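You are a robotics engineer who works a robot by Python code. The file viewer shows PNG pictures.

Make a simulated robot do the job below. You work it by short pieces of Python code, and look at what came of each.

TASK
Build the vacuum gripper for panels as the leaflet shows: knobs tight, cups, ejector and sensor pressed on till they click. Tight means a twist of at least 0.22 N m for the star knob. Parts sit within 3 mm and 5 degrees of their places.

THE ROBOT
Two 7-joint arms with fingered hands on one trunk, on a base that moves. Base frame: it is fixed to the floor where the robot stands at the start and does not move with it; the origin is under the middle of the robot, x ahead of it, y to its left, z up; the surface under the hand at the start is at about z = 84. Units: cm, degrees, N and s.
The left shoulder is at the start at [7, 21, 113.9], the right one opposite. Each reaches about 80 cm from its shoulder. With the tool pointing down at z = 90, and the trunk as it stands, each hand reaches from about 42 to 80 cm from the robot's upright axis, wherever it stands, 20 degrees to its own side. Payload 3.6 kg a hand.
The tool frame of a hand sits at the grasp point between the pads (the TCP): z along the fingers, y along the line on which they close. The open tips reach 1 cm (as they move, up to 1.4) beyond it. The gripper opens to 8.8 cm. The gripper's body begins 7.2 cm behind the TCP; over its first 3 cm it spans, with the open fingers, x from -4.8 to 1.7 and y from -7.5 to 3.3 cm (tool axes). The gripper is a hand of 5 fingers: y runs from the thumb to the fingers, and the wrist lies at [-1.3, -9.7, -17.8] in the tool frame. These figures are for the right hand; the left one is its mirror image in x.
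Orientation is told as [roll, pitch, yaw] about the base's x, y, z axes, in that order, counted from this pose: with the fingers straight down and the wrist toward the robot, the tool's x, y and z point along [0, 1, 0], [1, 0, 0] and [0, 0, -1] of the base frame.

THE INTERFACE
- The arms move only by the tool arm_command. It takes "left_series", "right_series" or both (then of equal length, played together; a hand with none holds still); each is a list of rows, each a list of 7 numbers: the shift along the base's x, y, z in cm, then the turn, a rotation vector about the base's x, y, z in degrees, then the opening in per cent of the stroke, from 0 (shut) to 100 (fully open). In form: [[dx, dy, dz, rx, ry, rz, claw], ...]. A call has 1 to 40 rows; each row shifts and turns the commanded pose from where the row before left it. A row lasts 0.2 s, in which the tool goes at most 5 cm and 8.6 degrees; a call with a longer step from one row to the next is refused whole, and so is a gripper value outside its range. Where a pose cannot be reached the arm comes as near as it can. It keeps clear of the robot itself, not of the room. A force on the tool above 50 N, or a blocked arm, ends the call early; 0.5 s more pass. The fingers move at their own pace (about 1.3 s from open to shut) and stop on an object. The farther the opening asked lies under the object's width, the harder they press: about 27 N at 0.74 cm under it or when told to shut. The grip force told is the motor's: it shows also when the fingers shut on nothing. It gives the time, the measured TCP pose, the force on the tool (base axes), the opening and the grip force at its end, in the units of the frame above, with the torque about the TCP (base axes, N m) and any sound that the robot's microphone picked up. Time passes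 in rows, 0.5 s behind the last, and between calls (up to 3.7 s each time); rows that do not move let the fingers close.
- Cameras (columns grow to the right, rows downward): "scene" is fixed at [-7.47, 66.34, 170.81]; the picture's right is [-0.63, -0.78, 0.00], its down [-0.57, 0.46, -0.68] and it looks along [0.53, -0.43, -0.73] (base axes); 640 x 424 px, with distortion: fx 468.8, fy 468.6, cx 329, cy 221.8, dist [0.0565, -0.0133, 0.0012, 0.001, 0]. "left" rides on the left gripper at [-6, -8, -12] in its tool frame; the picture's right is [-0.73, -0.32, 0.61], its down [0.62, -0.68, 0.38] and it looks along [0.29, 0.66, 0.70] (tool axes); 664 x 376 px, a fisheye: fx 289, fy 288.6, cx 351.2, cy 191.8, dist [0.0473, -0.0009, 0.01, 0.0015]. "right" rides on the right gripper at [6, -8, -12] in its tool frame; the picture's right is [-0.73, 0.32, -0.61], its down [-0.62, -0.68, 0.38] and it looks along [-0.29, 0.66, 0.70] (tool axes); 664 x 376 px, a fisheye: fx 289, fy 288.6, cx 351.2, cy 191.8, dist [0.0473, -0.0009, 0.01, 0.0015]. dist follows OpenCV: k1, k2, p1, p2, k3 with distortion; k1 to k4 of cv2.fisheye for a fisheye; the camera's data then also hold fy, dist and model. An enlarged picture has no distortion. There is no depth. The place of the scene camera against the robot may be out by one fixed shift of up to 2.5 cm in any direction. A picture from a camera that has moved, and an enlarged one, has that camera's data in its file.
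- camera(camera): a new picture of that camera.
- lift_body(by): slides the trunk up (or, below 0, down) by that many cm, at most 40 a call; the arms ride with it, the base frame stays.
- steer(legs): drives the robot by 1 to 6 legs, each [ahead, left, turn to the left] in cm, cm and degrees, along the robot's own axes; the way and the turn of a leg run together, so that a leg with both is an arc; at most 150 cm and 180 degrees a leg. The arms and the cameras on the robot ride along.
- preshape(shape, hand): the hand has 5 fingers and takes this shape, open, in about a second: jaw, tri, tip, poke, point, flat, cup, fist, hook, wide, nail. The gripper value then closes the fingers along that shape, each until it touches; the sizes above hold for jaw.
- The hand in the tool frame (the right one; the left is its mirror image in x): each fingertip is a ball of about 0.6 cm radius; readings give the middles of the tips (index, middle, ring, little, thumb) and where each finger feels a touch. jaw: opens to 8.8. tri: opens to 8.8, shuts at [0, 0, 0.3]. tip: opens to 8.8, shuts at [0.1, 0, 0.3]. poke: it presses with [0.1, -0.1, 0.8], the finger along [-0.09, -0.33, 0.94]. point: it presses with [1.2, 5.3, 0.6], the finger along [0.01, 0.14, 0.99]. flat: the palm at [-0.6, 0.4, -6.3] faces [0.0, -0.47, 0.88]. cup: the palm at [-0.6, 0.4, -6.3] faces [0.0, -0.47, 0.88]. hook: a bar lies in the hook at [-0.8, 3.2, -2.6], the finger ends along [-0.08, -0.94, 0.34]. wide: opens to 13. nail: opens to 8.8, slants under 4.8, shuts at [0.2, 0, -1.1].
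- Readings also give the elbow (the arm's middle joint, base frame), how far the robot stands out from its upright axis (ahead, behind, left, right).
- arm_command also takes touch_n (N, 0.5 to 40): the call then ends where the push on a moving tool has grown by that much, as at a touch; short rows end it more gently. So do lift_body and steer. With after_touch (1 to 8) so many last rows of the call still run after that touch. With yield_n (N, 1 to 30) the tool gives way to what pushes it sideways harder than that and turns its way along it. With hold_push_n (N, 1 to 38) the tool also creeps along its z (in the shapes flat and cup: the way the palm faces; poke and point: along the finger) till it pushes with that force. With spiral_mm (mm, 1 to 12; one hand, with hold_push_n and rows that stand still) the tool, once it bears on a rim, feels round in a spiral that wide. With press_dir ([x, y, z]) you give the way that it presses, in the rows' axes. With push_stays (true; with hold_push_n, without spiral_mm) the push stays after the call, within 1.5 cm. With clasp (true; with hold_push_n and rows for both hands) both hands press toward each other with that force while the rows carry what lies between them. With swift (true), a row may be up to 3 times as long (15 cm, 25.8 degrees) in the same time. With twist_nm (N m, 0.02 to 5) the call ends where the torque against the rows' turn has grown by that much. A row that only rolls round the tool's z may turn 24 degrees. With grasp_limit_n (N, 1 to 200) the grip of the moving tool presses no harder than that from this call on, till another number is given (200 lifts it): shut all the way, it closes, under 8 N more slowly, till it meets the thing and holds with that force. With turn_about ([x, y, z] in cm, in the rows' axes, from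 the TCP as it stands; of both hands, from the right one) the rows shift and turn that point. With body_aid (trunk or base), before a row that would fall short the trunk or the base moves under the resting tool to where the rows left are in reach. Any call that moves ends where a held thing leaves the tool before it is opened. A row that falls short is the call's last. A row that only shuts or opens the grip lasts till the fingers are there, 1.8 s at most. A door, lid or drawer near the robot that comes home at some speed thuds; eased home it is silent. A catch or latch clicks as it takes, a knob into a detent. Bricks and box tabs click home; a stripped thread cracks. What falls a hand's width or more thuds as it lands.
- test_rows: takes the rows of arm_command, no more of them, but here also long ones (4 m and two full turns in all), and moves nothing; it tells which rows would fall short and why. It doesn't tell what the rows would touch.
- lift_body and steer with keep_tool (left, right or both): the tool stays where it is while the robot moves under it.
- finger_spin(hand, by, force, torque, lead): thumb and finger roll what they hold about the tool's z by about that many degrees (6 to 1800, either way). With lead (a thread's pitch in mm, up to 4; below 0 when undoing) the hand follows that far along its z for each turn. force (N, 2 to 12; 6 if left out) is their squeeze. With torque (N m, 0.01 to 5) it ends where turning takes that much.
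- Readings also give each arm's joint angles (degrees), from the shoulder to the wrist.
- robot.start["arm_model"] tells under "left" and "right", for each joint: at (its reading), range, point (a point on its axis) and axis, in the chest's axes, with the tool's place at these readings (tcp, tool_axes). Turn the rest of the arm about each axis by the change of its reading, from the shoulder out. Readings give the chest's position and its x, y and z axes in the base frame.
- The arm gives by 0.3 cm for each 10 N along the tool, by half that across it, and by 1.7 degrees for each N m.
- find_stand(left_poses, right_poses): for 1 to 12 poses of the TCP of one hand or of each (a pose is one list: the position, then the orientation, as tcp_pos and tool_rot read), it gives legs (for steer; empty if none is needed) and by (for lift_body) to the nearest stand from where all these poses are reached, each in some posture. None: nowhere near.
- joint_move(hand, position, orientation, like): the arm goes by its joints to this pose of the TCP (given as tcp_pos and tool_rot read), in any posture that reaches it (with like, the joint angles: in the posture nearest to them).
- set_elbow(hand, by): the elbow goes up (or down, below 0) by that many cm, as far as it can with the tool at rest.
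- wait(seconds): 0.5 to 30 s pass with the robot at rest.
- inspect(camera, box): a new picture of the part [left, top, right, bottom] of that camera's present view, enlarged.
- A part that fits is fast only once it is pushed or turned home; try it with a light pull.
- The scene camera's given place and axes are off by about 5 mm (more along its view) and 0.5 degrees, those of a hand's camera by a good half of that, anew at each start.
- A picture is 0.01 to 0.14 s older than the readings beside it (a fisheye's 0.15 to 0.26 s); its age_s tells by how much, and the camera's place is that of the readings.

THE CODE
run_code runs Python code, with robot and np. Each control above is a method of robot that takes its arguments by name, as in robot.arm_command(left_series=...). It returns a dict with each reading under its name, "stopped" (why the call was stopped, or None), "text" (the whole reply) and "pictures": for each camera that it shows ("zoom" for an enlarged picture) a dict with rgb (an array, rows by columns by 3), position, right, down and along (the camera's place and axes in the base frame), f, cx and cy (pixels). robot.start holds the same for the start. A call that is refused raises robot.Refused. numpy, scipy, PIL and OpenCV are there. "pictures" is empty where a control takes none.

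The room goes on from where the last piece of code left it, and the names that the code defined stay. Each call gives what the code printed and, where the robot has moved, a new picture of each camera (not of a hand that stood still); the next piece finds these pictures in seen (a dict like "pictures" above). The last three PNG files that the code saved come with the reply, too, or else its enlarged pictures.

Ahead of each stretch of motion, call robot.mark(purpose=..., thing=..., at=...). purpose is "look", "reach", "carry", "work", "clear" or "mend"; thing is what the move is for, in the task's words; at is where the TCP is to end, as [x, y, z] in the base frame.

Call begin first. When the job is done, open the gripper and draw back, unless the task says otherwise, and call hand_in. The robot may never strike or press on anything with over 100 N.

Request:
begin()

```text
The code runs in /workdir/runs/start0.
time_s: 0.0
left_tcp_pos: [34.37, 45.55, 113.88]
left_tool_rot: [0.1, 0.0, 0.0]
left_wrist_force: [0.0, 0.6, 0.7]
left_ft_torque: [0.0, -0.03, 0.0]
left_width: 8.81
left_grip_force: 0.0
left_shape: jaw
left_fingertips: [[-0.48, 4.9, 0.27], [0.84, 5.0, 0.28], [2.33, 5.01, -0.02], [3.57, 4.81, -1.64], [0.01, -5.03, 0.11]]
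left_joint angles: [51.1, 125.0, -33.9, 118.1, 115.3, -61.7, 6.7]
left_elbow: [-4.33, 46.99, 125.87]
right_tcp_pos: [34.71, 1.75, 122.31]
right_tool_rot: [0.0, 0.1, 0.1]
right_wrist_force: [0.6, -0.4, 0.2]
right_ft_torque: [0.0, -0.02, 0.01]
right_width: 8.76
right_grip_force: 0.1
right_shape: jaw
right_fingertips: [[0.45, 4.98, 0.15], [-0.99, 5.0, 0.35], [-2.31, 5.02, 0.03], [-3.53, 4.73, -1.62], [0.06, -5.04, 0.09]]
right_joint angles: [154.9, 19.6, -99.5, 112.2, -65.3, 80.8, -91.6]
right_elbow: [20.02, -28.52, 140.7]
trunk travel left (down, up): [-67.5, 26.5]
robot x, y, heading: [0.1, -0.17, 0.1]
stands out: [41.1, 26.7, 54.7, 34.2]
chest position: [0.23, 0.11, 113.88]
chest axes: [[1.0, 0.0, -0.0011], [0.0, 1.0, -0.0014], [0.0011, 0.0014, 1.0]]
at 0 s; pictures: scene, right, left
```

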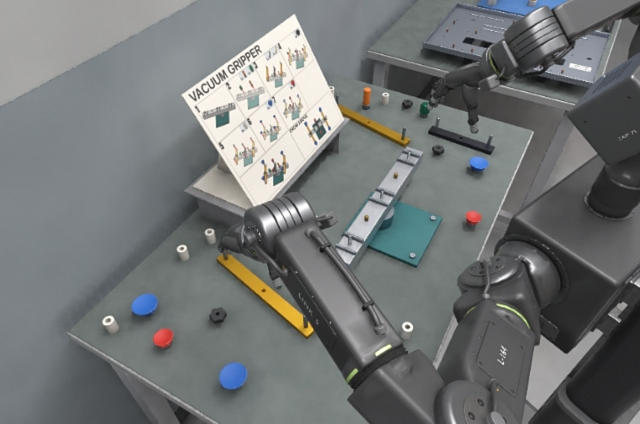

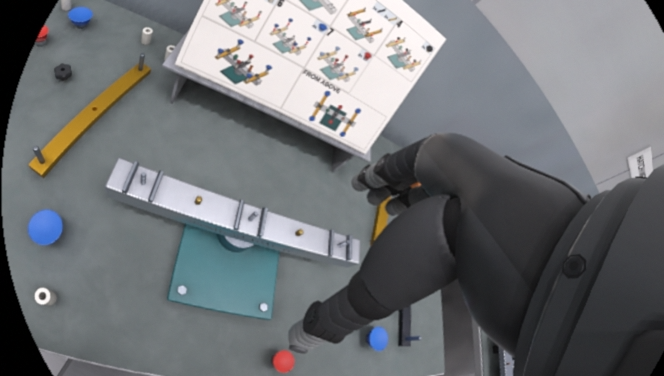

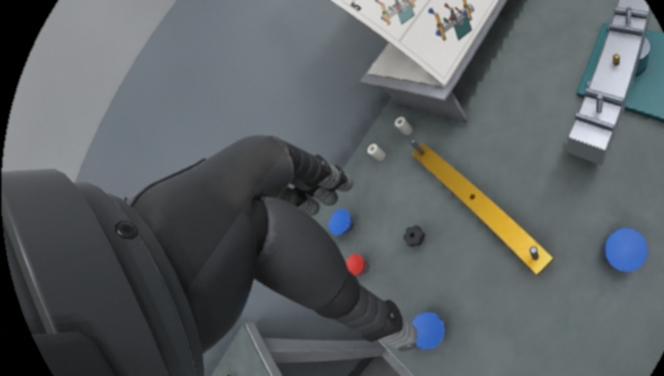

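```python
print(robot.start.keys())
for k,v in robot.start['pictures'].items():
    print(k,{a:(b if a!='rgb' else b.shape) for a,b in v.items()})
print(robot.start['arm_model'])
r=robot.inspect(camera='scene',box=[175,10,355,210])
r2=robot.inspect(camera='right',box=[170,0,450,165])
print(r['text'])
print({a:(b if a!='rgb' else b.shape) for a,b in r['pictures']['zoom'].items()})
```

```text
dict_keys(['stopped', 'text', 'time_s', 'left_tcp_pos', 'left_tool_rot', 'left_wrist_force', 'left_ft_torque', 'left_width', 'left_grip_force', 'left_shape', 'left_fingertips', 'left_joint angles', 'left_elbow', 'right_tcp_pos', 'right_tool_rot', 'right_wrist_force', 'right_ft_torque', 'right_width', 'right_grip_force', 'right_shape', 'right_fingertips', 'right_joint angles', 'right_elbow', 'trunk travel left (down, up)', 'robot x, y, heading', 'stands out', 'chest position', 'chest axes', 'pictures', 'arm_model'])
scene {'position': array([ -7.47,  66.34, 170.81]), 'right': array([-0.6318, -0.7751,  0.    ]), 'down': array([-0.5691,  0.4638, -0.679 ]), 'along': array([ 0.5263, -0.429 , -0.7341]), 'f': 468.8, 'cx': 329.0, 'cy': 221.8, 'fy': 468.6, 'dist': array([ 0.0565, -0.0133,  0.0012,  0.001 ,  0.    ]), 'model': 'radial', 'age_s': 0.023, 'rgb': (424, 640, 3)}
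right {'position': array([ 26.72,   7.75, 134.15]), 'right': array([ 0.3245, -0.7255,  0.6069]), 'down': array([-0.6816, -0.6243, -0.3819]), 'along': array([ 0.6559, -0.2898, -0.697 ]), 'f': 289.0, 'cx': 351.2, 'cy': 191.8, 'fy': 288.6, 'dist': array([ 0.0473, -0.0009,  0.01  ,  0.0015]), 'model': 'fisheye', 'age_s': 0.197, 'rgb': (376, 664, 3)}
left {'position': array([ 26.43,  39.58, 125.72]), 'right': array([-0.3247, -0.7265, -0.6057]), 'down': array([-0.6816,  0.6237, -0.3827]), 'along': array([ 0.6558,  0.2886, -0.6976]), 'f': 289.0, 'cx': 351.2, 'cy': 191.8, 'fy': 288.6, 'dist': array([ 0.0473, -0.0009,  0.01  ,  0.0015]), 'model': 'fisheye', 'age_s': 0.251, 'rgb': (376, 664, 3)}
{'left': {'at': [51.15, 124.99, -33.9, 118.07, 115.3, -61.71, 6.74], 'range': [[-66.0, 170.0], [-23.0, 147.0], [-147.0, 147.0], [2.0, 144.0], [-164.0, 164.0], [-81.0, 81.0], [-172.0, 172.0]], 'point': [[6.88, 14.07, 0.04], [6.88, 20.87, 0.05], [2.76, 28.4, 3.37], [-4.29, 46.91, 12.16], [4.93, 48.49, 14.97], [24.4, 46.44, 17.92], [27.72, 46.45, 13.53]], 'axis': [[0.0, -1.0, -0.0014], [0.6265, -0.0011, 0.7794], [0.447, -0.8187, -0.3604], [0.1805, 0.4772, -0.8601], [-0.9834, 0.1034, -0.149], [-0.0933, -0.9929, -0.0735], [-0.603, -0.0024, 0.7977]], 'slides': [False, False, False, False, False, False, False], 'tcp': [34.12, 45.23, 0.15], 'tool_axes': [[-0.0004, 1.0, 0.0028], [1.0, 0.0004, 0.0015], [0.0015, 0.0028, -1.0]]}, 'right': {'at': [154.91, 19.58, -99.5, 112.23, -65.34, 80.78, -91.56], 'range': [[-66.0, 170.0], [-23.0, 147.0], [-147.0, 147.0], [2.0, 144.0], [-164.0, 164.0], [-81.0, 81.0], [-172.0, 172.0]], 'point': [[6.88, -14.4, 0.0], [6.88, -21.19, -0.01], [10.54, -24.29, 7.84], [19.94, -28.8, 26.84], [22.43, -19.49, 28.38], [24.75, 0.06, 26.22], [28.06, 0.07, 21.83]], 'axis': [[0.0, -1.0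, -0.0014], [0.9061, 0.0006, -0.423], [0.3986, -0.3363, 0.8533], [-0.8703, 0.1549, 0.4676], [0.1171, 0.9871, -0.1089], [-0.7979, 0.0282, -0.6021], [0.6024, 0.0027, -0.7982]], 'slides': [False, False, False, False, False, False, False], 'tcp': [34.45, 1.38, 8.45], 'tool_axes': [[-0.0009, 1.0, 0.0028], [1.0, 0.0009, 0.0008], [0.0008, 0.0028, -1.0]]}}
2.13 times; it has an f, cx and cy of its own
{'position': array([ -7.47,  66.34, 170.81]), 'right': array([-0.6318, -0.7751,  0.    ]), 'down': array([-0.5691,  0.4638, -0.679 ]), 'along': array([ 0.5263, -0.429 , -0.7341]), 'f': 999.6, 'cx': 455.6, 'cy': 447.6, 'age_s': 0.023, 'rgb': (422, 640, 3)}
at 0 s; pictures: 002_zoom.png, 003_zoom.png
```

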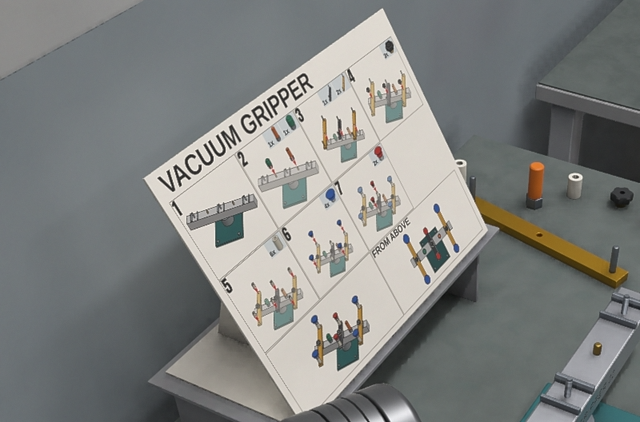

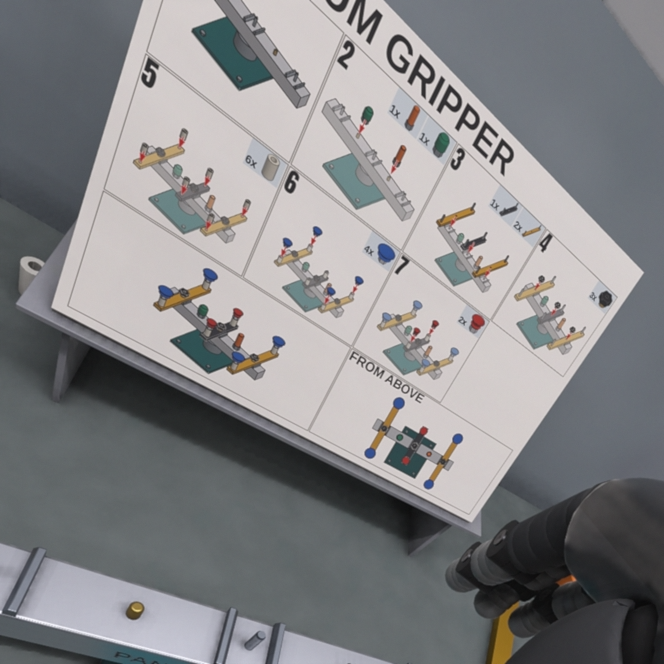

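```python
import cv2
from PIL import Image
Z={}
def zoom(cam,box,name=None):
    r=robot.inspect(camera=cam,box=list(box))
    p=r['pictures']['zoom']
    if name: Z[name]=p
    return p
a=zoom('right',[255,0,365,70],'L2')
b=zoom('right',[330,0,440,90],'L34')
c=zoom('right',[290,65,400,150],'Ltop')
```

```text
at 0 s; pictures: 004_zoom.png, 005_zoom.png, 006_zoom.png
```

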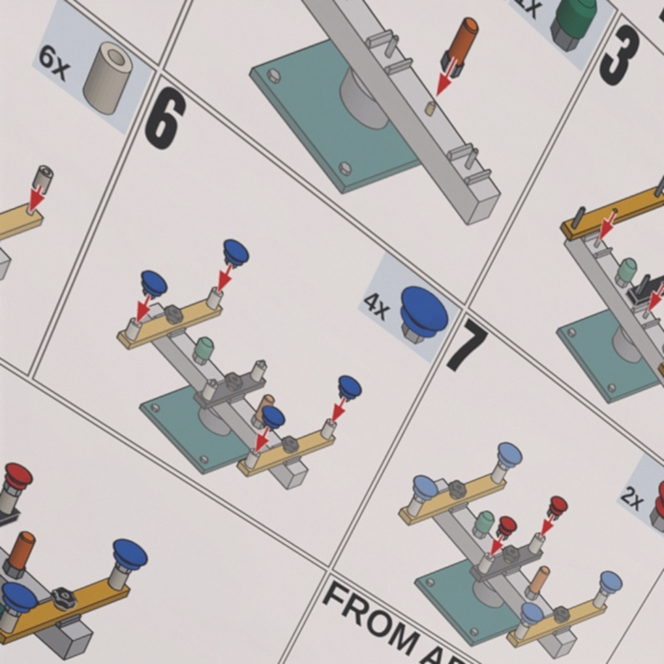

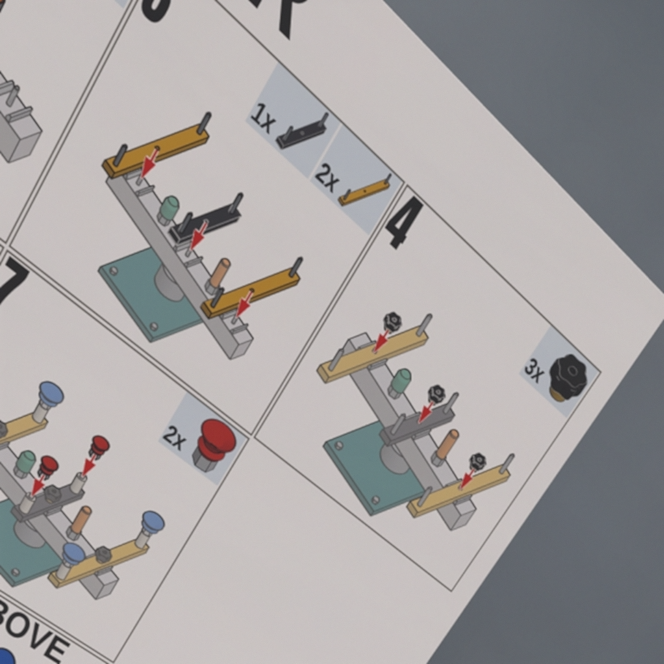

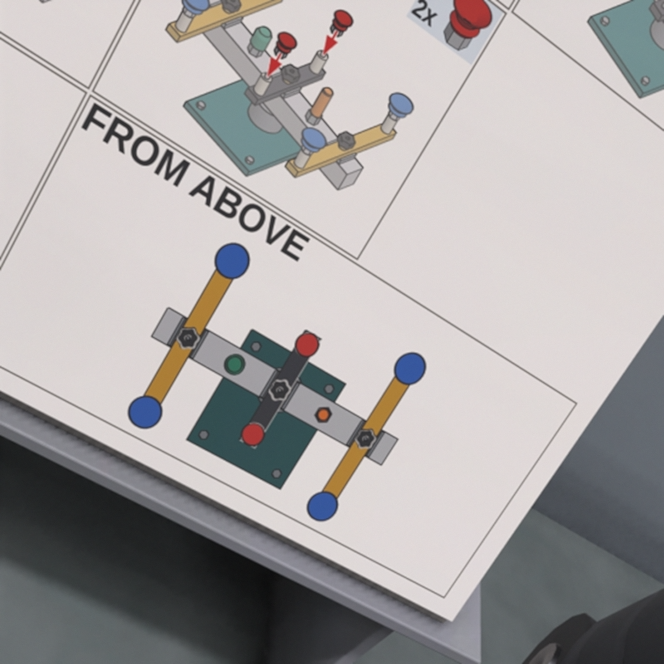

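```python
a=zoom('right',[195,0,305,65],'L5')
b=zoom('right',[265,10,385,100],'L67')
c=zoom('right',[190,30,300,110],'Lfin')
```

```text
at 0 s; pictures: 007_zoom.png, 008_zoom.png, 009_zoom.png
```

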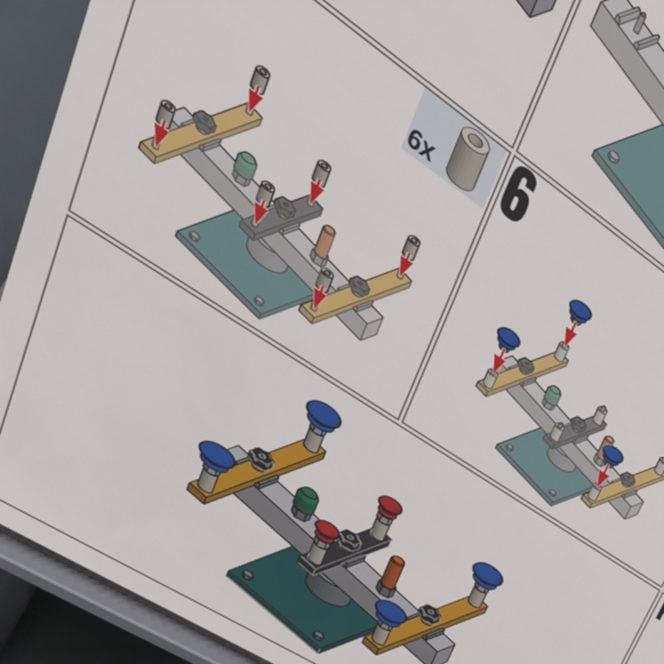

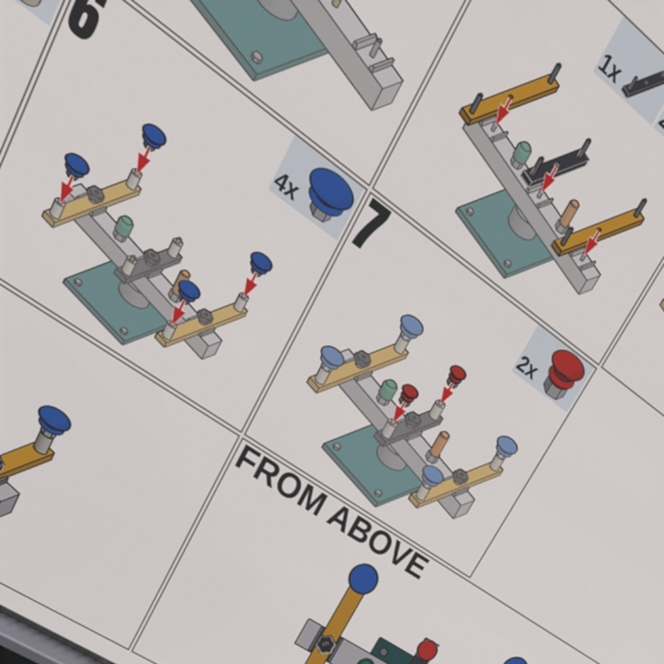

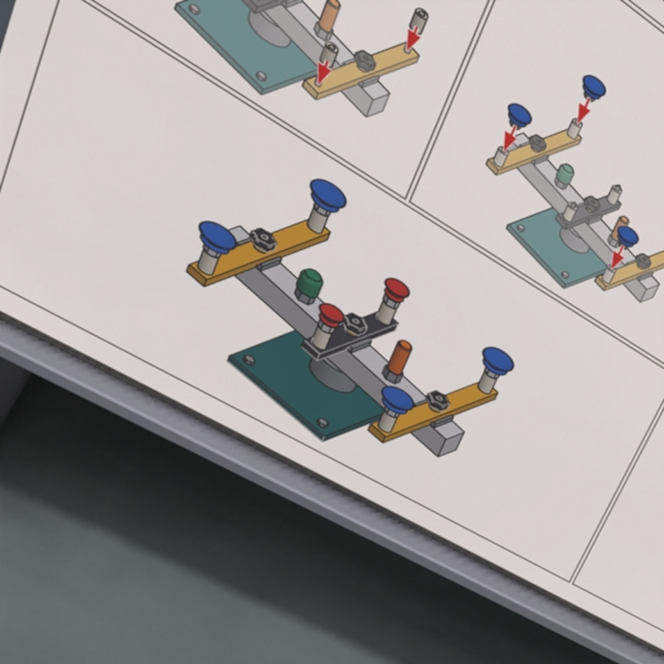

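```python
a=zoom('scene',[320,70,520,200],'S_right')
b=zoom('scene',[80,215,330,400],'S_left')
c=zoom('scene',[325,135,495,280],'S_mid')
```

```text
at 0 s; pictures: 010_zoom.png, 011_zoom.png, 012_zoom.png
```

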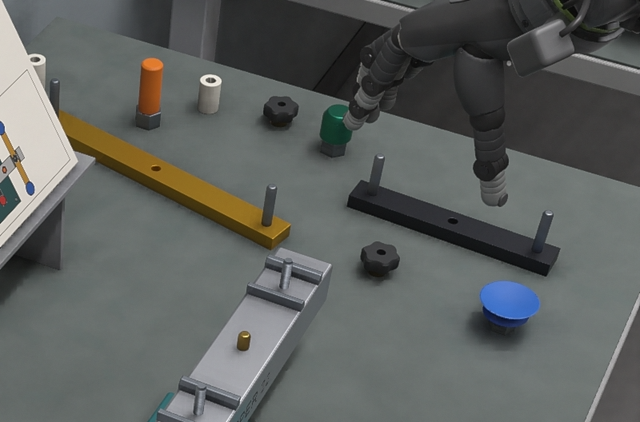

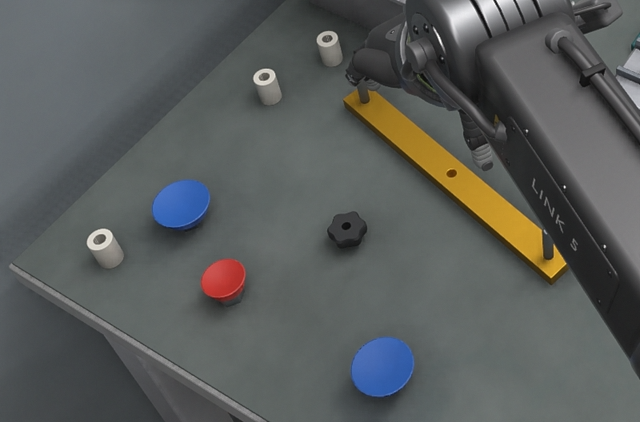

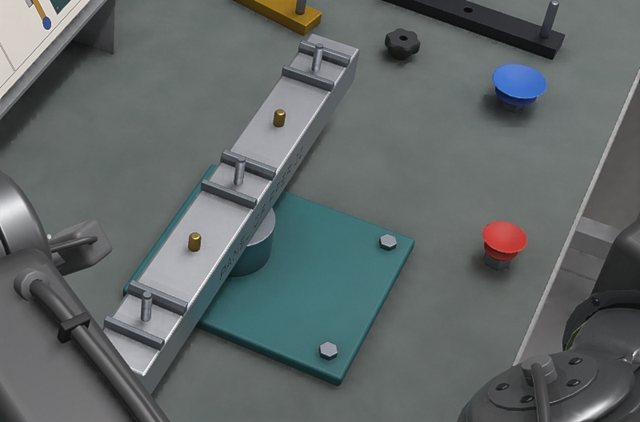

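```python
a=zoom('right',[95,140,375,330],'R_beam')
b=zoom('right',[10,0,200,190],'R_left')
c=zoom('left',[320,100,560,360],'L_left')
```

```text
at 0 s; pictures: 013_zoom.png, 014_zoom.png, 015_zoom.png
```

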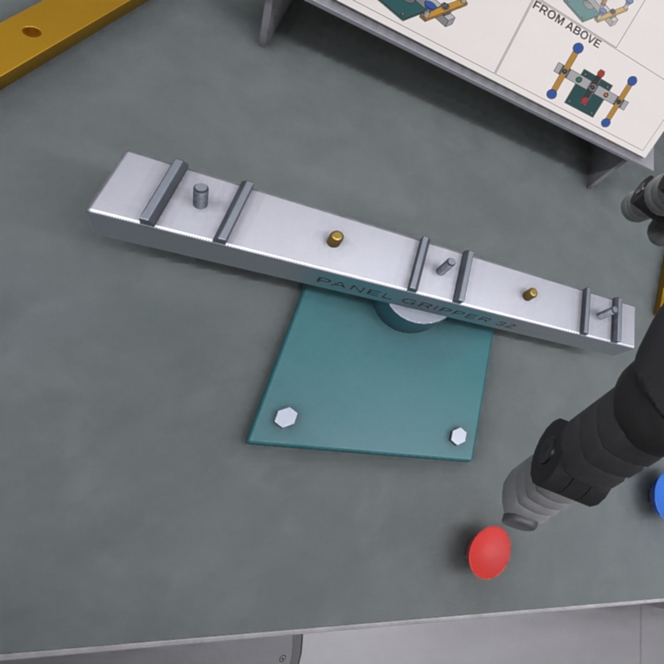

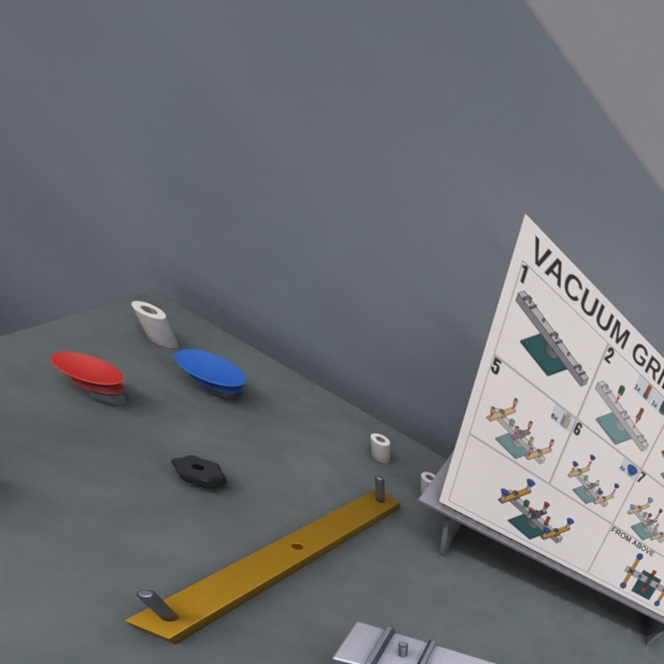

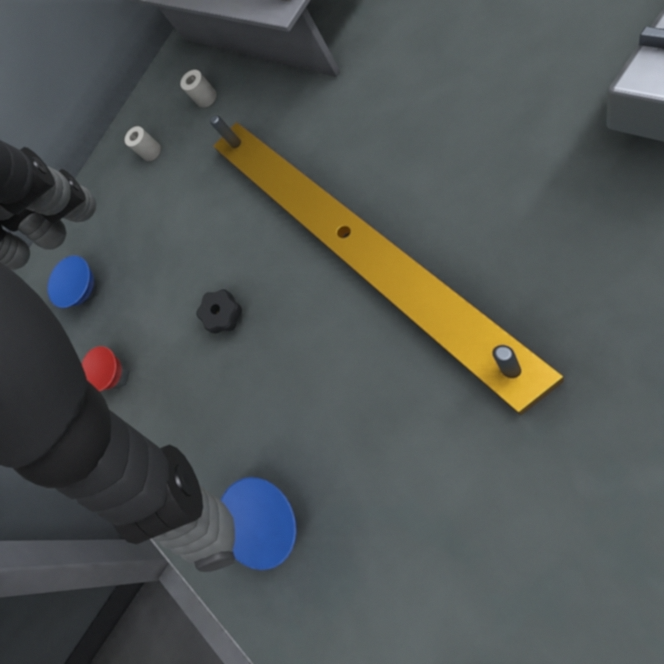

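```python
from scipy.spatial.transform import Rotation as Rot
np.set_printoptions(precision=3,suppress=True,linewidth=150)
def camR(p): 
    M=np.array([p['right'],p['down'],p['along']],float).T
    U,S,Vt=np.linalg.svd(M); return U@Vt
def ray_c(p,uv):
    u,v=uv
    fy=p.get('fy',p['f'])
    x=(u-p['cx'])/p['f']; y=(v-p['cy'])/fy
    m=p.get('model')
    if m=='fisheye':
        k=p['dist']; rd=np.hypot(x,y); th=rd
        for _ in range(20):
            g=th*(1+k[0]*th**2+k[1]*th**4+k[2]*th**6+k[3]*th**8)-rd
            dg=1+3*k[0]*th**2+5*k[1]*th**4+7*k[2]*th**6+9*k[3]*th**8
            th-=g/dg
        d=np.array([np.sin(th)*x/max(rd,1e-9),np.sin(th)*y/max(rd,1e-9),np.cos(th)])
    elif m=='radial':
        K=np.array([[p['f'],0,p['cx']],[0,fy,p['cy']],[0,0,1]])
        q=cv2.undistortPoints(np.array([[[u,v]]],float),K,np.array(p['dist']))[0,0]
        d=np.array([q[0],q[1],1.])
    else: d=np.array([x,y,1.])
    return d/np.linalg.norm(d)
def ray(p,uv): return np.array(p['position'],float),camR(p)@ray_c(p,uv)
def onz(p,uv,z):
    o,d=ray(p,uv); return o+d*(z-o[2])/d[2]
def proj(p,X):
    c=camR(p).T@(np.array(X,float)-p['position'])
    fy=p.get('fy',p['f']); m=p.get('model')
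    if m=='fisheye':
        k=p['dist']; r=np.hypot(c[0],c[1]); th=np.arctan2(r,c[2])
        td=th*(1+k[0]*th**2+k[1]*th**4+k[2]*th**6+k[3]*th**8)
        x,y=c[0]/max(r,1e-9)*td,c[1]/max(r,1e-9)*td
    else:
        x,y=c[0]/c[2],c[1]/c[2]
        if m=='radial':
            k=p['dist']; r2=x*x+y*y; s=1+k[0]*r2+k[1]*r2*r2
            x,y=x*s+2*k[2]*x*y+k[3]*(r2+2*x*x), y*s+k[2]*(r2+2*y*y)+2*k[3]*x*y
    return np.array([p['f']*x+p['cx'],fy*y+p['cy']])
def tri(obs):
    A=np.zeros((3,3));b=np.zeros(3);rs=[]
    for p,uv in obs:
        o,d=ray(p,uv);P=np.eye(3)-np.outer(d,d);A+=P;b+=P@o;rs.append((o,P))
    X=np.linalg.solve(A,b)
    return X,np.array([np.linalg.norm(P@(X-o)) for o,P in rs])
for k in Z: print(k,{a:(b if a!='rgb' else b.shape) for a,b in Z[k].items() if a in('f','cx','cy','along')})
a=zoom('right',[105,140,215,230],'R_b1')
b=zoom('right',[225,175,365,275],'R_b2')
c=zoom('left',[560,0,664,165],'L_b1')
```

```text
L2 {'along': array([ 0.656, -0.29 , -0.697]), 'f': 1471.5, 'cx': 583.0, 'cy': 1241.4}
L34 {'along': array([ 0.656, -0.29 , -0.697]), 'f': 1481.8, 'cx': 125.0, 'cy': 1186.2}
Ltop {'along': array([ 0.656, -0.29 , -0.697]), 'f': 1627.8, 'cx': 370.0, 'cy': 834.4}
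L5 {'along': array([ 0.656, -0.29 , -0.697]), 'f': 1287.9, 'cx': 883.7, 'cy': 1176.8}
L67 {'along': array([ 0.656, -0.29 , -0.697]), 'f': 1383.8, 'cx': 480.2, 'cy': 1066.0}
Lfin {'along': array([ 0.656, -0.29 , -0.697]), 'f': 1334.2, 'cx': 908.2, 'cy': 983.6}
S_right {'along': array([ 0.526, -0.429, -0.734]), 'f': 1514.6, 'cx': 29.0, 'cy': 490.3}
S_left {'along': array([ 0.526, -0.429, -0.734]), 'f': 1079.1, 'cx': 601.7, 'cy': 15.7}
S_mid {'along': array([ 0.526, -0.429, -0.734]), 'f': 1367.4, 'cx': 85.5, 'cy': 252.8}
R_beam {'along': array([ 0.656, -0.29 , -0.697]), 'f': 495.4, 'cx': 620.0, 'cy': 222.5}
R_left {'along': array([ 0.656, -0.29 , -0.697]), 'f': 310.6, 'cx': 665.9, 'cy': 665.9}
L_left {'along': array([ 0.656,  0.289, -0.698]), 'f': 570.6, 'cx': 91.8, 'cy': 221.3}
at 0 s; pictures: 016_zoom.png, 017_zoom.png, 018_zoom.png
```

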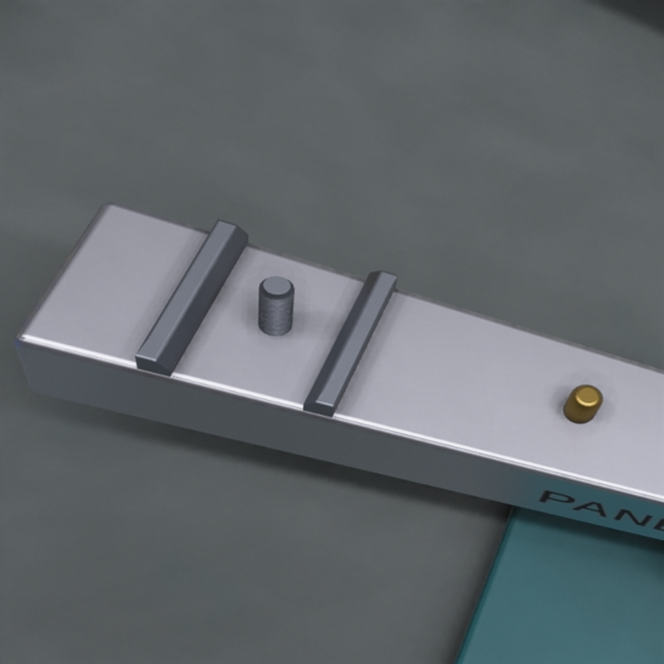

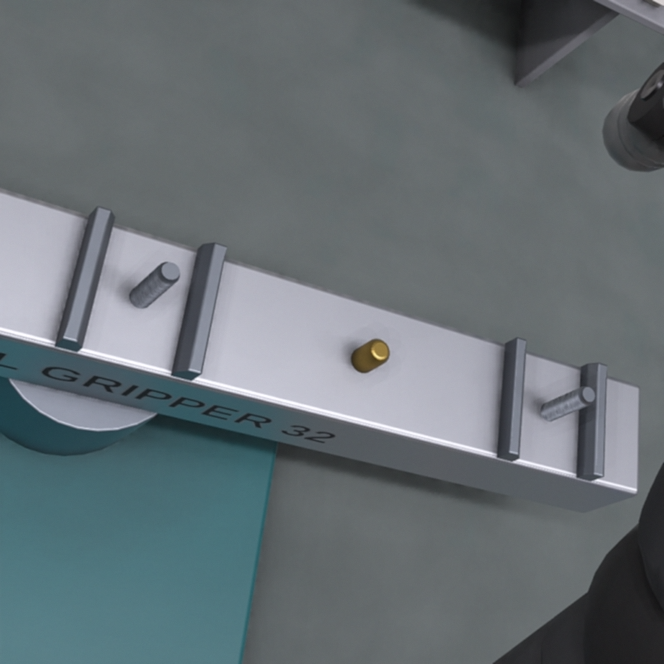

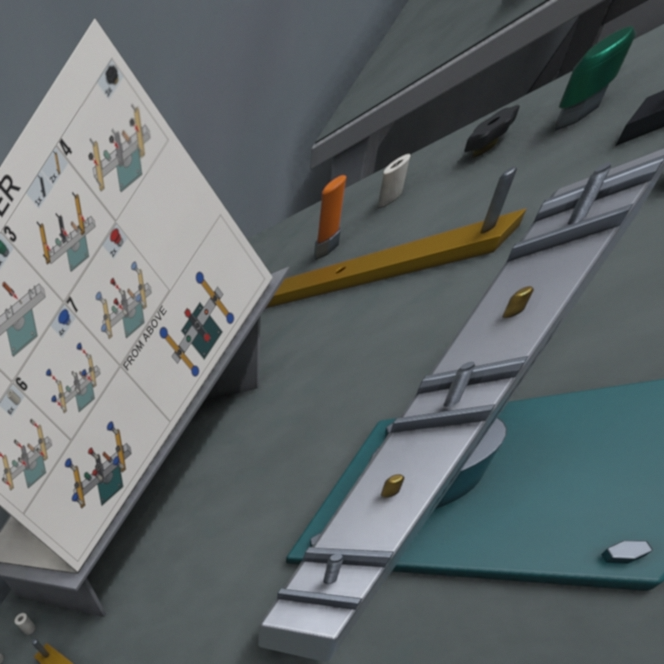

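```python
a=zoom('scene',[350,140,456,210],'S_b1')
b=zoom('scene',[320,195,426,265],'S_b2')
c=zoom('scene',[345,75,451,145],'S_r1')
```

```text
at 0 s; pictures: 019_zoom.png, 020_zoom.png, 021_zoom.png
```

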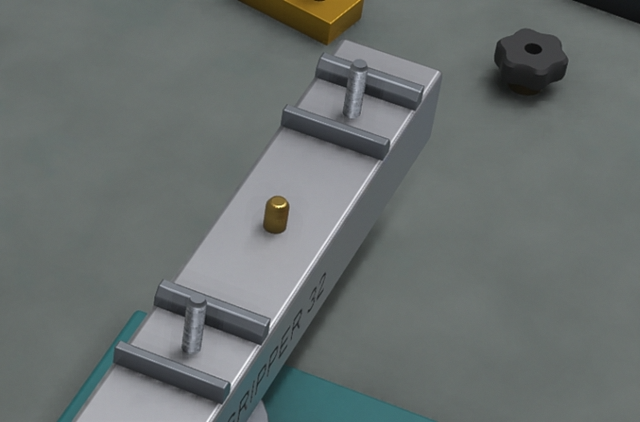

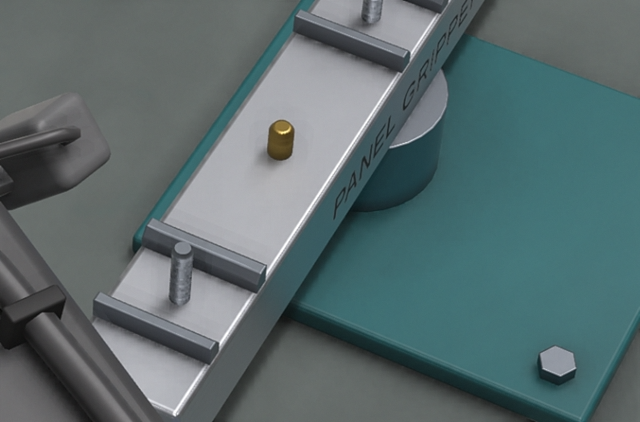

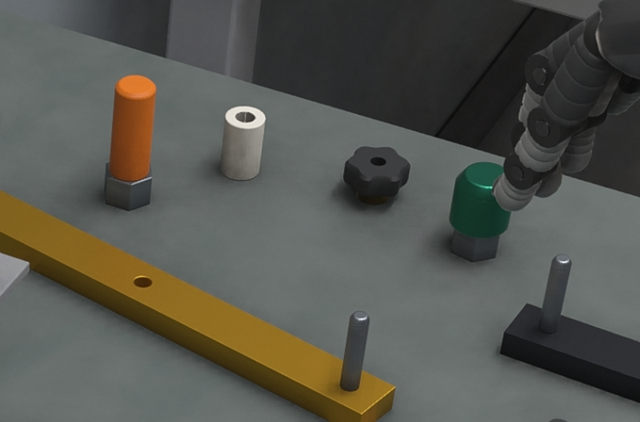

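```python
OBS={
'studL':[('R_b1',(276,286)),('L_b1',(334,558)),('S_b2',(183,247))],
'nipL':[('R_b1',(588,395)),('L_b1',(396,479)),('S_b2',(283,125))],
'studM':[('R_b2',(170,271)),('L_b1',(467,367)),('S_b1',(197,299))],
'nipR':[('R_b2',(378,351)),('L_b1',(525,290)),('S_b1',(278,201))],
'studR':[('R_b2',(588,395)),('L_b1',(603,170)),('S_b1',(359,64))],
'boltL':[('R_beam',(286,417)),('L_b1',(629,549)),('S_b2',(558,361))],
}
for k,o in OBS.items():
    X,e=tri([(Z[n],uv) for n,uv in o[:2]])
    X2,e2=tri([(Z[n],uv) for n,uv in o])
    print(k,X,e,'|',X2,e2, 'scene on z',onz(Z[o[2][0]],o[2][1],X[2]))
```

```text
studL [40.731 19.739 95.723] [0.059 0.059] | [41.058 20.084 94.845] [0.1   0.78  0.826] scene on z [40.358 21.561 95.723]
nipL [43.849 11.848 94.309] [0.028 0.028] | [44.23  12.119 93.411] [0.178 0.815 0.951] scene on z [43.46  13.873 94.309]
studM [47.07  3.96 95.59] [0.004 0.004] | [47.451  4.197 94.731] [0.324 0.833 1.101] scene on z [46.524  6.278 95.59 ]
nipR [50.116 -3.848 94.351] [0.059 0.059] | [50.479 -3.592 93.564] [0.467 0.824 1.234] scene on z [49.544 -1.275 94.351]
studR [ 53.471 -11.927  95.432] [0.019 0.019] | [ 53.667 -11.486  94.893] [0.639 0.722 1.316] scene on z [52.794 -9.119 95.432]
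boltL [33.336  5.998 85.886] [0.1 0.1] | [33.593  6.273 84.862] [0.385 0.878 1.167] scene on z [33.138  8.334 85.886]
at 0 s; pictures: none, as the robot has not moved
```

```python
a=zoom('scene',[400,110,506,180],'S_r2')
b=zoom('right',[255,300,445,376],'R_r1')
c=zoom('right',[340,150,450,376],'R_r2')
```

```text
at 0 s; pictures: 022_zoom.png, 023_zoom.png, 024_zoom.png
```

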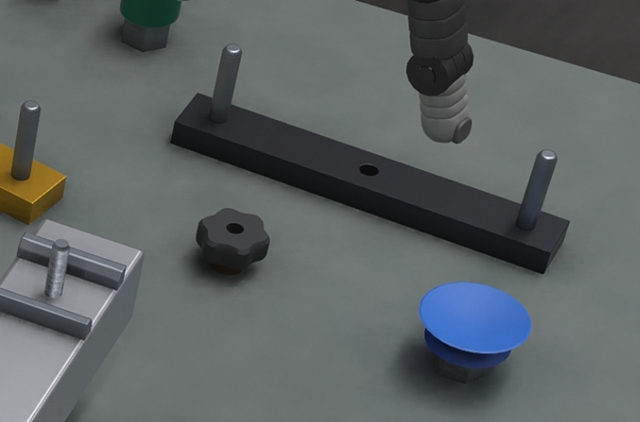

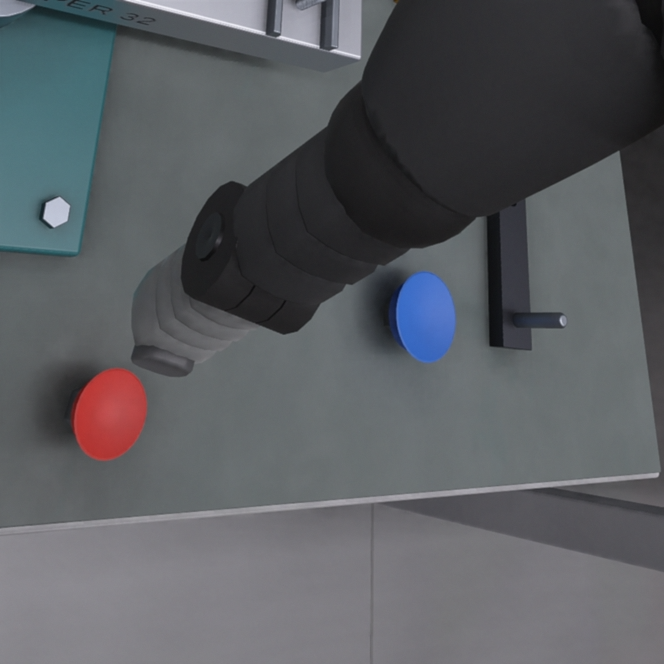

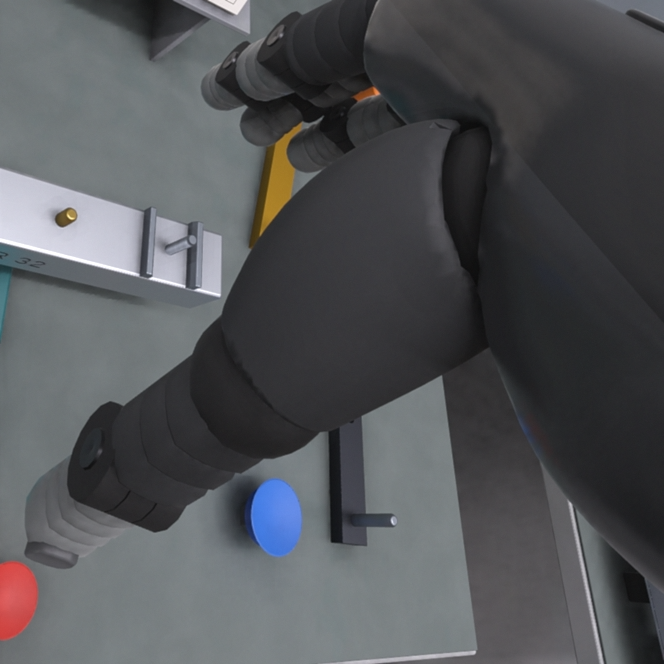

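```python
a=zoom('scene',[90,280,250,400],'S_l1')
b=zoom('scene',[165,220,325,345],'S_l2')
c=zoom('left',[325,105,445,285],'L_l1')
```

```text
at 0 s; pictures: 025_zoom.png, 026_zoom.png, 027_zoom.png
```

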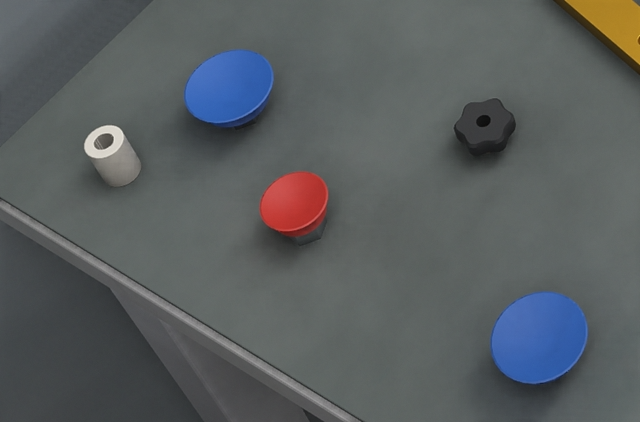

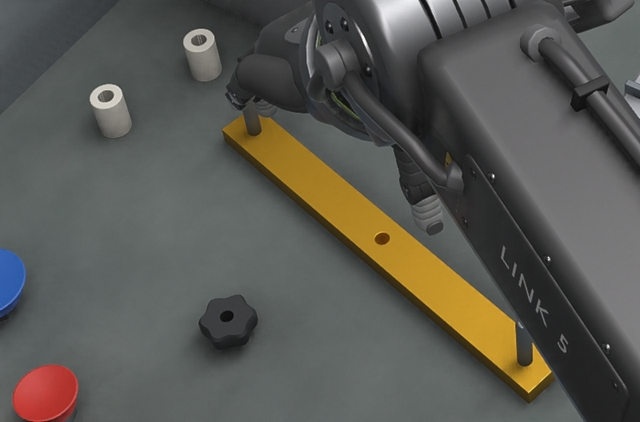

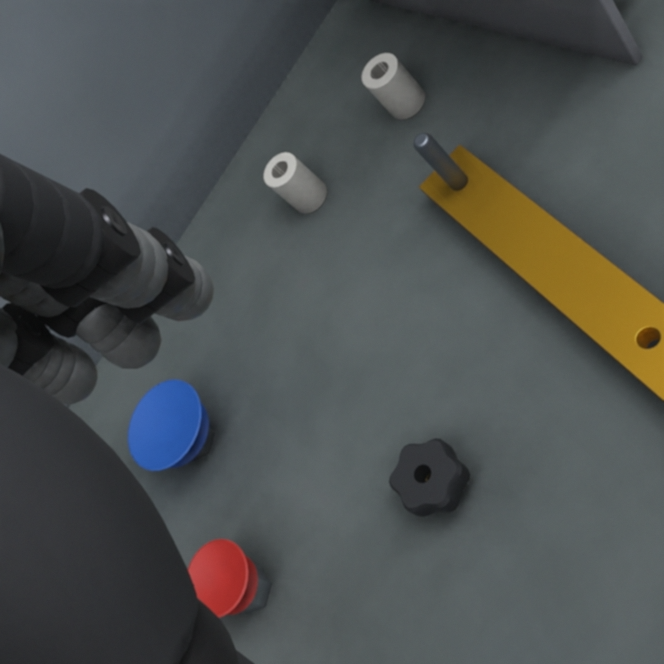

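```python
from scipy.optimize import least_squares
def camof(n): return {'S':'scene','R':'right','L':'left'}[n[0]]
OBS.update({
'knobL':[('S_l1',(483.5,121)),('L_l1',(423,474)),('R_left',(198,465))],
'slvA':[('S_l2',(199.5,40.5)),('L_l1',(379.5,70.5))],
'slvB':[('S_l2',(106,96)),('L_l1',(280,169.5)),('R_left',(380,439))],
'slvC':[('S_l1',(104.5,141.5)),('R_left',(148,308))],
'blueA':[('S_l1',(229.5,89)),('L_l1',(165.5,425)),('R_left',(211,367))],
'redA':[('S_l1',(294,204)),('R_left',(88,369))],
'blueB':[('S_l1',(539.5,338)),('L_left',(256,523))],
'ybLhole':[('S_l2',(382,238.5)),('L_l1',(648.5,338)),('R_left',(297,547))],
'ybLpin1':[('L_l1',(422,141)),('R_left',(380,479))],
'ybLpin2':[('L_left',(504,353)),('R_left',(146,594))],
'redB':[('S_mid',(505,238.5)),('R_r1',(110,414))],
'blueC':[('S_r2',(475,317.5)),('R_r1',(425.5,317))],
'bbpin2':[('S_r2',(548,154)),('R_r1',(562,321))],
'boltR':[('S_mid',(388,241)),('R_r1',(57,212))],
'orange':[('S_r1',(136,84)),('L_b1',(335,180))],
'slvD':[('S_r1',(245,116.5)),('L_b1',(398,160))],
'ybRpin2':[('S_r1',(360,315)),('L_b1',(511,172))],
'ybRhole':[('S_r1',(143,281.5)),('L_b1',(341,269.5))],
'knobR2':[('S_r1',(378,161)),('L_b1',(495,120))],
'green':[('S_r1',(483,171)),('L_b1',(614,40))],
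})
CAL={c:np.zeros(6) for c in('scene','left','right')}
def corr(p,cam,c=None):
    c=CAL[cam] if c is None else c
    R=camR(p); q=dict(p)
    q['position']=np.array(p['position'],float)+R@c[:3]
    R2=R@Rot.from_rotvec(np.radians(c[3:])).as_matrix()
    q['right'],q['down'],q['along']=R2.T
    return q
def C(n): return corr(Z[n],camof(n))
def bundle(OBS,extra=None,verbose=True):
    names=list(OBS); X0=np.array([tri([(C(n),uv) for n,uv in OBS[k]])[0] for k in names])
    cams=['scene','left','right']
    pre=[(i,camof(n),np.array(Z[n]['position'],float),camR(Z[n]),ray_c(Z[n],uv),Z[n]['f']) for i,k in enumerate(names) for n,uv in OBS[k]]
    def f(x):
        cal={c:x[6*i:6*i+6] for i,c in enumerate(cams)}
        dR={c:Rot.from_rotvec(np.radians(cal[c][3:])).as_matrix() for c in cams}
        X=x[18:].reshape(-1,3); r=[]
        for i,c,o,R,d,ff in pre:
            v=dR[c].T@(R.T@(X[i]-o)-cal[c][:3]); L=np.linalg.norm(v)
            s=np.hypot(1.0/ff,0.0006)
            r+=list(np.cross(v/L,d)/s)
        r+=list(cal['scene']/np.array([1.5,1.5,1.5,.5,.5,.5]))
        for c in('left','right'): r+=list(cal[c]/np.array([.25,.25,.35,.3,.3,.3]))
        if extra: r+=list(extra(dict(zip(names,X)),cal))
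        return np.array(r)
    s=least_squares(f,np.r_[np.concatenate([CAL[c] for c in cams]),X0.ravel()],loss='soft_l1')
    for i,c in enumerate(cams): CAL[c]=s.x[6*i:6*i+6]
    P=dict(zip(names,s.x[18:].reshape(-1,3)))
    if verbose:
        print(CAL,s.cost)
        for k in names: print(k,P[k],[round(float(np.linalg.norm(proj(C(n),P[k])-uv)),1) for n,uv in OBS[k]])
    return P
def ex(P,cal):
    r=[]
    for g in (['studL','studM','studR'],['nipL','nipR'],['boltL','boltR'],['slvA','slvB','slvC','slvD'],['blueA','blueB','blueC'],['redA','redB'],['knobL','knobR2'],['ybLhole','ybRhole'],['ybLpin1','ybLpin2','ybRpin2','bbpin2']):
        z=np.array([P[k][2] for k in g]); r+=list((z-z.mean())/0.03)
    return r
P=bundle(OBS,ex)
```

```text
{'scene': array([ 0.259, -0.781, -0.812,  0.228,  0.53 , -0.243]), 'left': array([-0.058, -0.037, -0.148,  0.042, -0.07 ,  0.066]), 'right': array([-0.083,  0.039,  0.2  ,  0.081,  0.061, -0.056])} 6.285980761986292
studL [40.722 19.615 95.743] [0.6, 1.9, 0.8]
nipL [43.853 11.78  94.445] [0.5, 1.1, 0.8]
studM [47.027  3.961 95.739] [0.4, 0.4, 1.0]
nipR [50.059 -3.807 94.448] [0.4, 1.1, 0.8]
studR [ 53.32  -11.718  95.74 ] [0.2, 1.5, 0.4]
boltL [33.389  5.913 85.72 ] [0.4, 2.1, 0.1]
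knobL [47.886 49.756 86.261] [0.2, 0.3, 1.5]
slvA [68.133 40.    87.499] [0.4, 0.2]
slvB [67.579 47.519 87.497] [0.6, 0.3, 0.7]
slvC [59.694 67.714 87.498] [0.1, 0.6]
blueA [58.968 60.514 87.006] [1.1, 0.5, 1.0]
redA [49.496 60.998 86.858] [0.2, 1.6]
blueB [33.76  54.423 87.008] [0.5, 0.4]
ybLhole [47.24  38.739 85.381] [0.3, 0.0, 0.9]
ybLpin1 [60.233 40.579 89.532] [0.2, 1.6]
ybLpin2 [34.245 36.864 89.534] [0.1, 1.1]
redB [ 31.825 -14.12   86.856] [0.4, 0.2]
blueC [ 44.301 -31.788  87.008] [0.4, 0.2]
bbpin2 [ 48.321 -41.414  89.534] [0.7, 0.3]
boltR [38.58  -7.013 85.717] [0.7, 0.3]
orange [ 86.864 -28.134  91.493] [0.3, 1.3]
slvD [ 85.434 -35.275  87.499] [0.4, 2.3]
ybRpin2 [ 66.787 -24.802  89.533] [0.3, 1.3]
ybRhole [ 79.708 -22.643  85.381] [0.2, 0.6]
knobR2 [ 79.073 -39.321  86.261] [0.0, 0.2]
green [ 72.11  -39.516  89.047] [0.7, 5.5]
at 0 s; pictures: none, as the robot has not moved
```

```python
def projN(p,X):
    c=(np.asarray(X,float)-p['position'])@camR(p)
    fy=p.get('fy',p['f']); m=p.get('model')
    if m=='fisheye':
        k=p['dist']; r=np.hypot(c[...,0],c[...,1])+1e-9; th=np.arctan2(r,c[...,2])
        td=th*(1+k[0]*th**2+k[1]*th**4+k[2]*th**6+k[3]*th**8)
        x,y=c[...,0]/r*td,c[...,1]/r*td
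    else:
        x,y=c[...,0]/c[...,2],c[...,1]/c[...,2]
        if m=='radial':
            k=p['dist']; r2=x*x+y*y; s=1+k[0]*r2+k[1]*r2*r2
            x,y=x*s+2*k[2]*x*y+k[3]*(r2+2*x*x), y*s+k[2]*(r2+2*y*y)+2*k[3]*x*y
    return np.stack([p['f']*x+p['cx'],fy*y+p['cy']],-1)
def topmap(p,z,xr,yr,s,grid=10):
    xs=np.arange(xr[1],xr[0],-1/s); ys=np.arange(yr[1],yr[0],-1/s)
    X=np.stack(list(np.meshgrid(xs,ys,indexing='ij'))+[np.full((len(xs),len(ys)),z)],-1)
    uv=projN(p,X).astype(np.float32)
    im=cv2.remap(np.ascontiguousarray(p['rgb']),uv[...,0],uv[...,1],cv2.INTER_CUBIC)
    if grid:
        ov=im.copy()
        for x in np.arange(np.ceil(xr[0]/grid)*grid,xr[1],grid):
            v=int(round((xr[1]-x)*s)); cv2.line(ov,(0,v),(im.shape[1],v),(255,255,0),1); cv2.putText(im,'%g'%x,(2,v-2),0,0.4,(255,255,0));cv2.putText(ov,'%g'%x,(2,v-2),0,0.4,(255,255,0))
        for y in np.arange(np.ceil(yr[0]/grid)*grid,yr[1],grid):
            u=int(round((yr[1]-y)*s)); cv2.line(ov,(u,0),(u,im.shape[0]),(255,255,0),1); cv2.putText(im,'%g'%y,(u+2,12),0,0.4,(255,255,0));cv2.putText(ov,'%g'%y,(u+2,12),0,0.4,(255,255,0))
        im=cv2.addWeighted(im,0.7,ov,0.3,0)
    return im
Z['S0']=robot.start['pictures']['scene'];Z['R0']=robot.start['pictures']['right'];Z['L0']=robot.start['pictures']['left']
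Image.fromarray(topmap(C('S0'),84.2,(-20,120),(-90,90),6)).save('map.png')
Image.fromarray(topmap(C('R0'),84.2,(-20,120),(-90,90),6)).save('mapR.png')
a=zoom('scene',[420,200,640,424],'S_base')
Image.fromarray(a['rgb']).save('base.png')
```

```text
at 0 s; pictures: map.png, mapR.png, base.png
```

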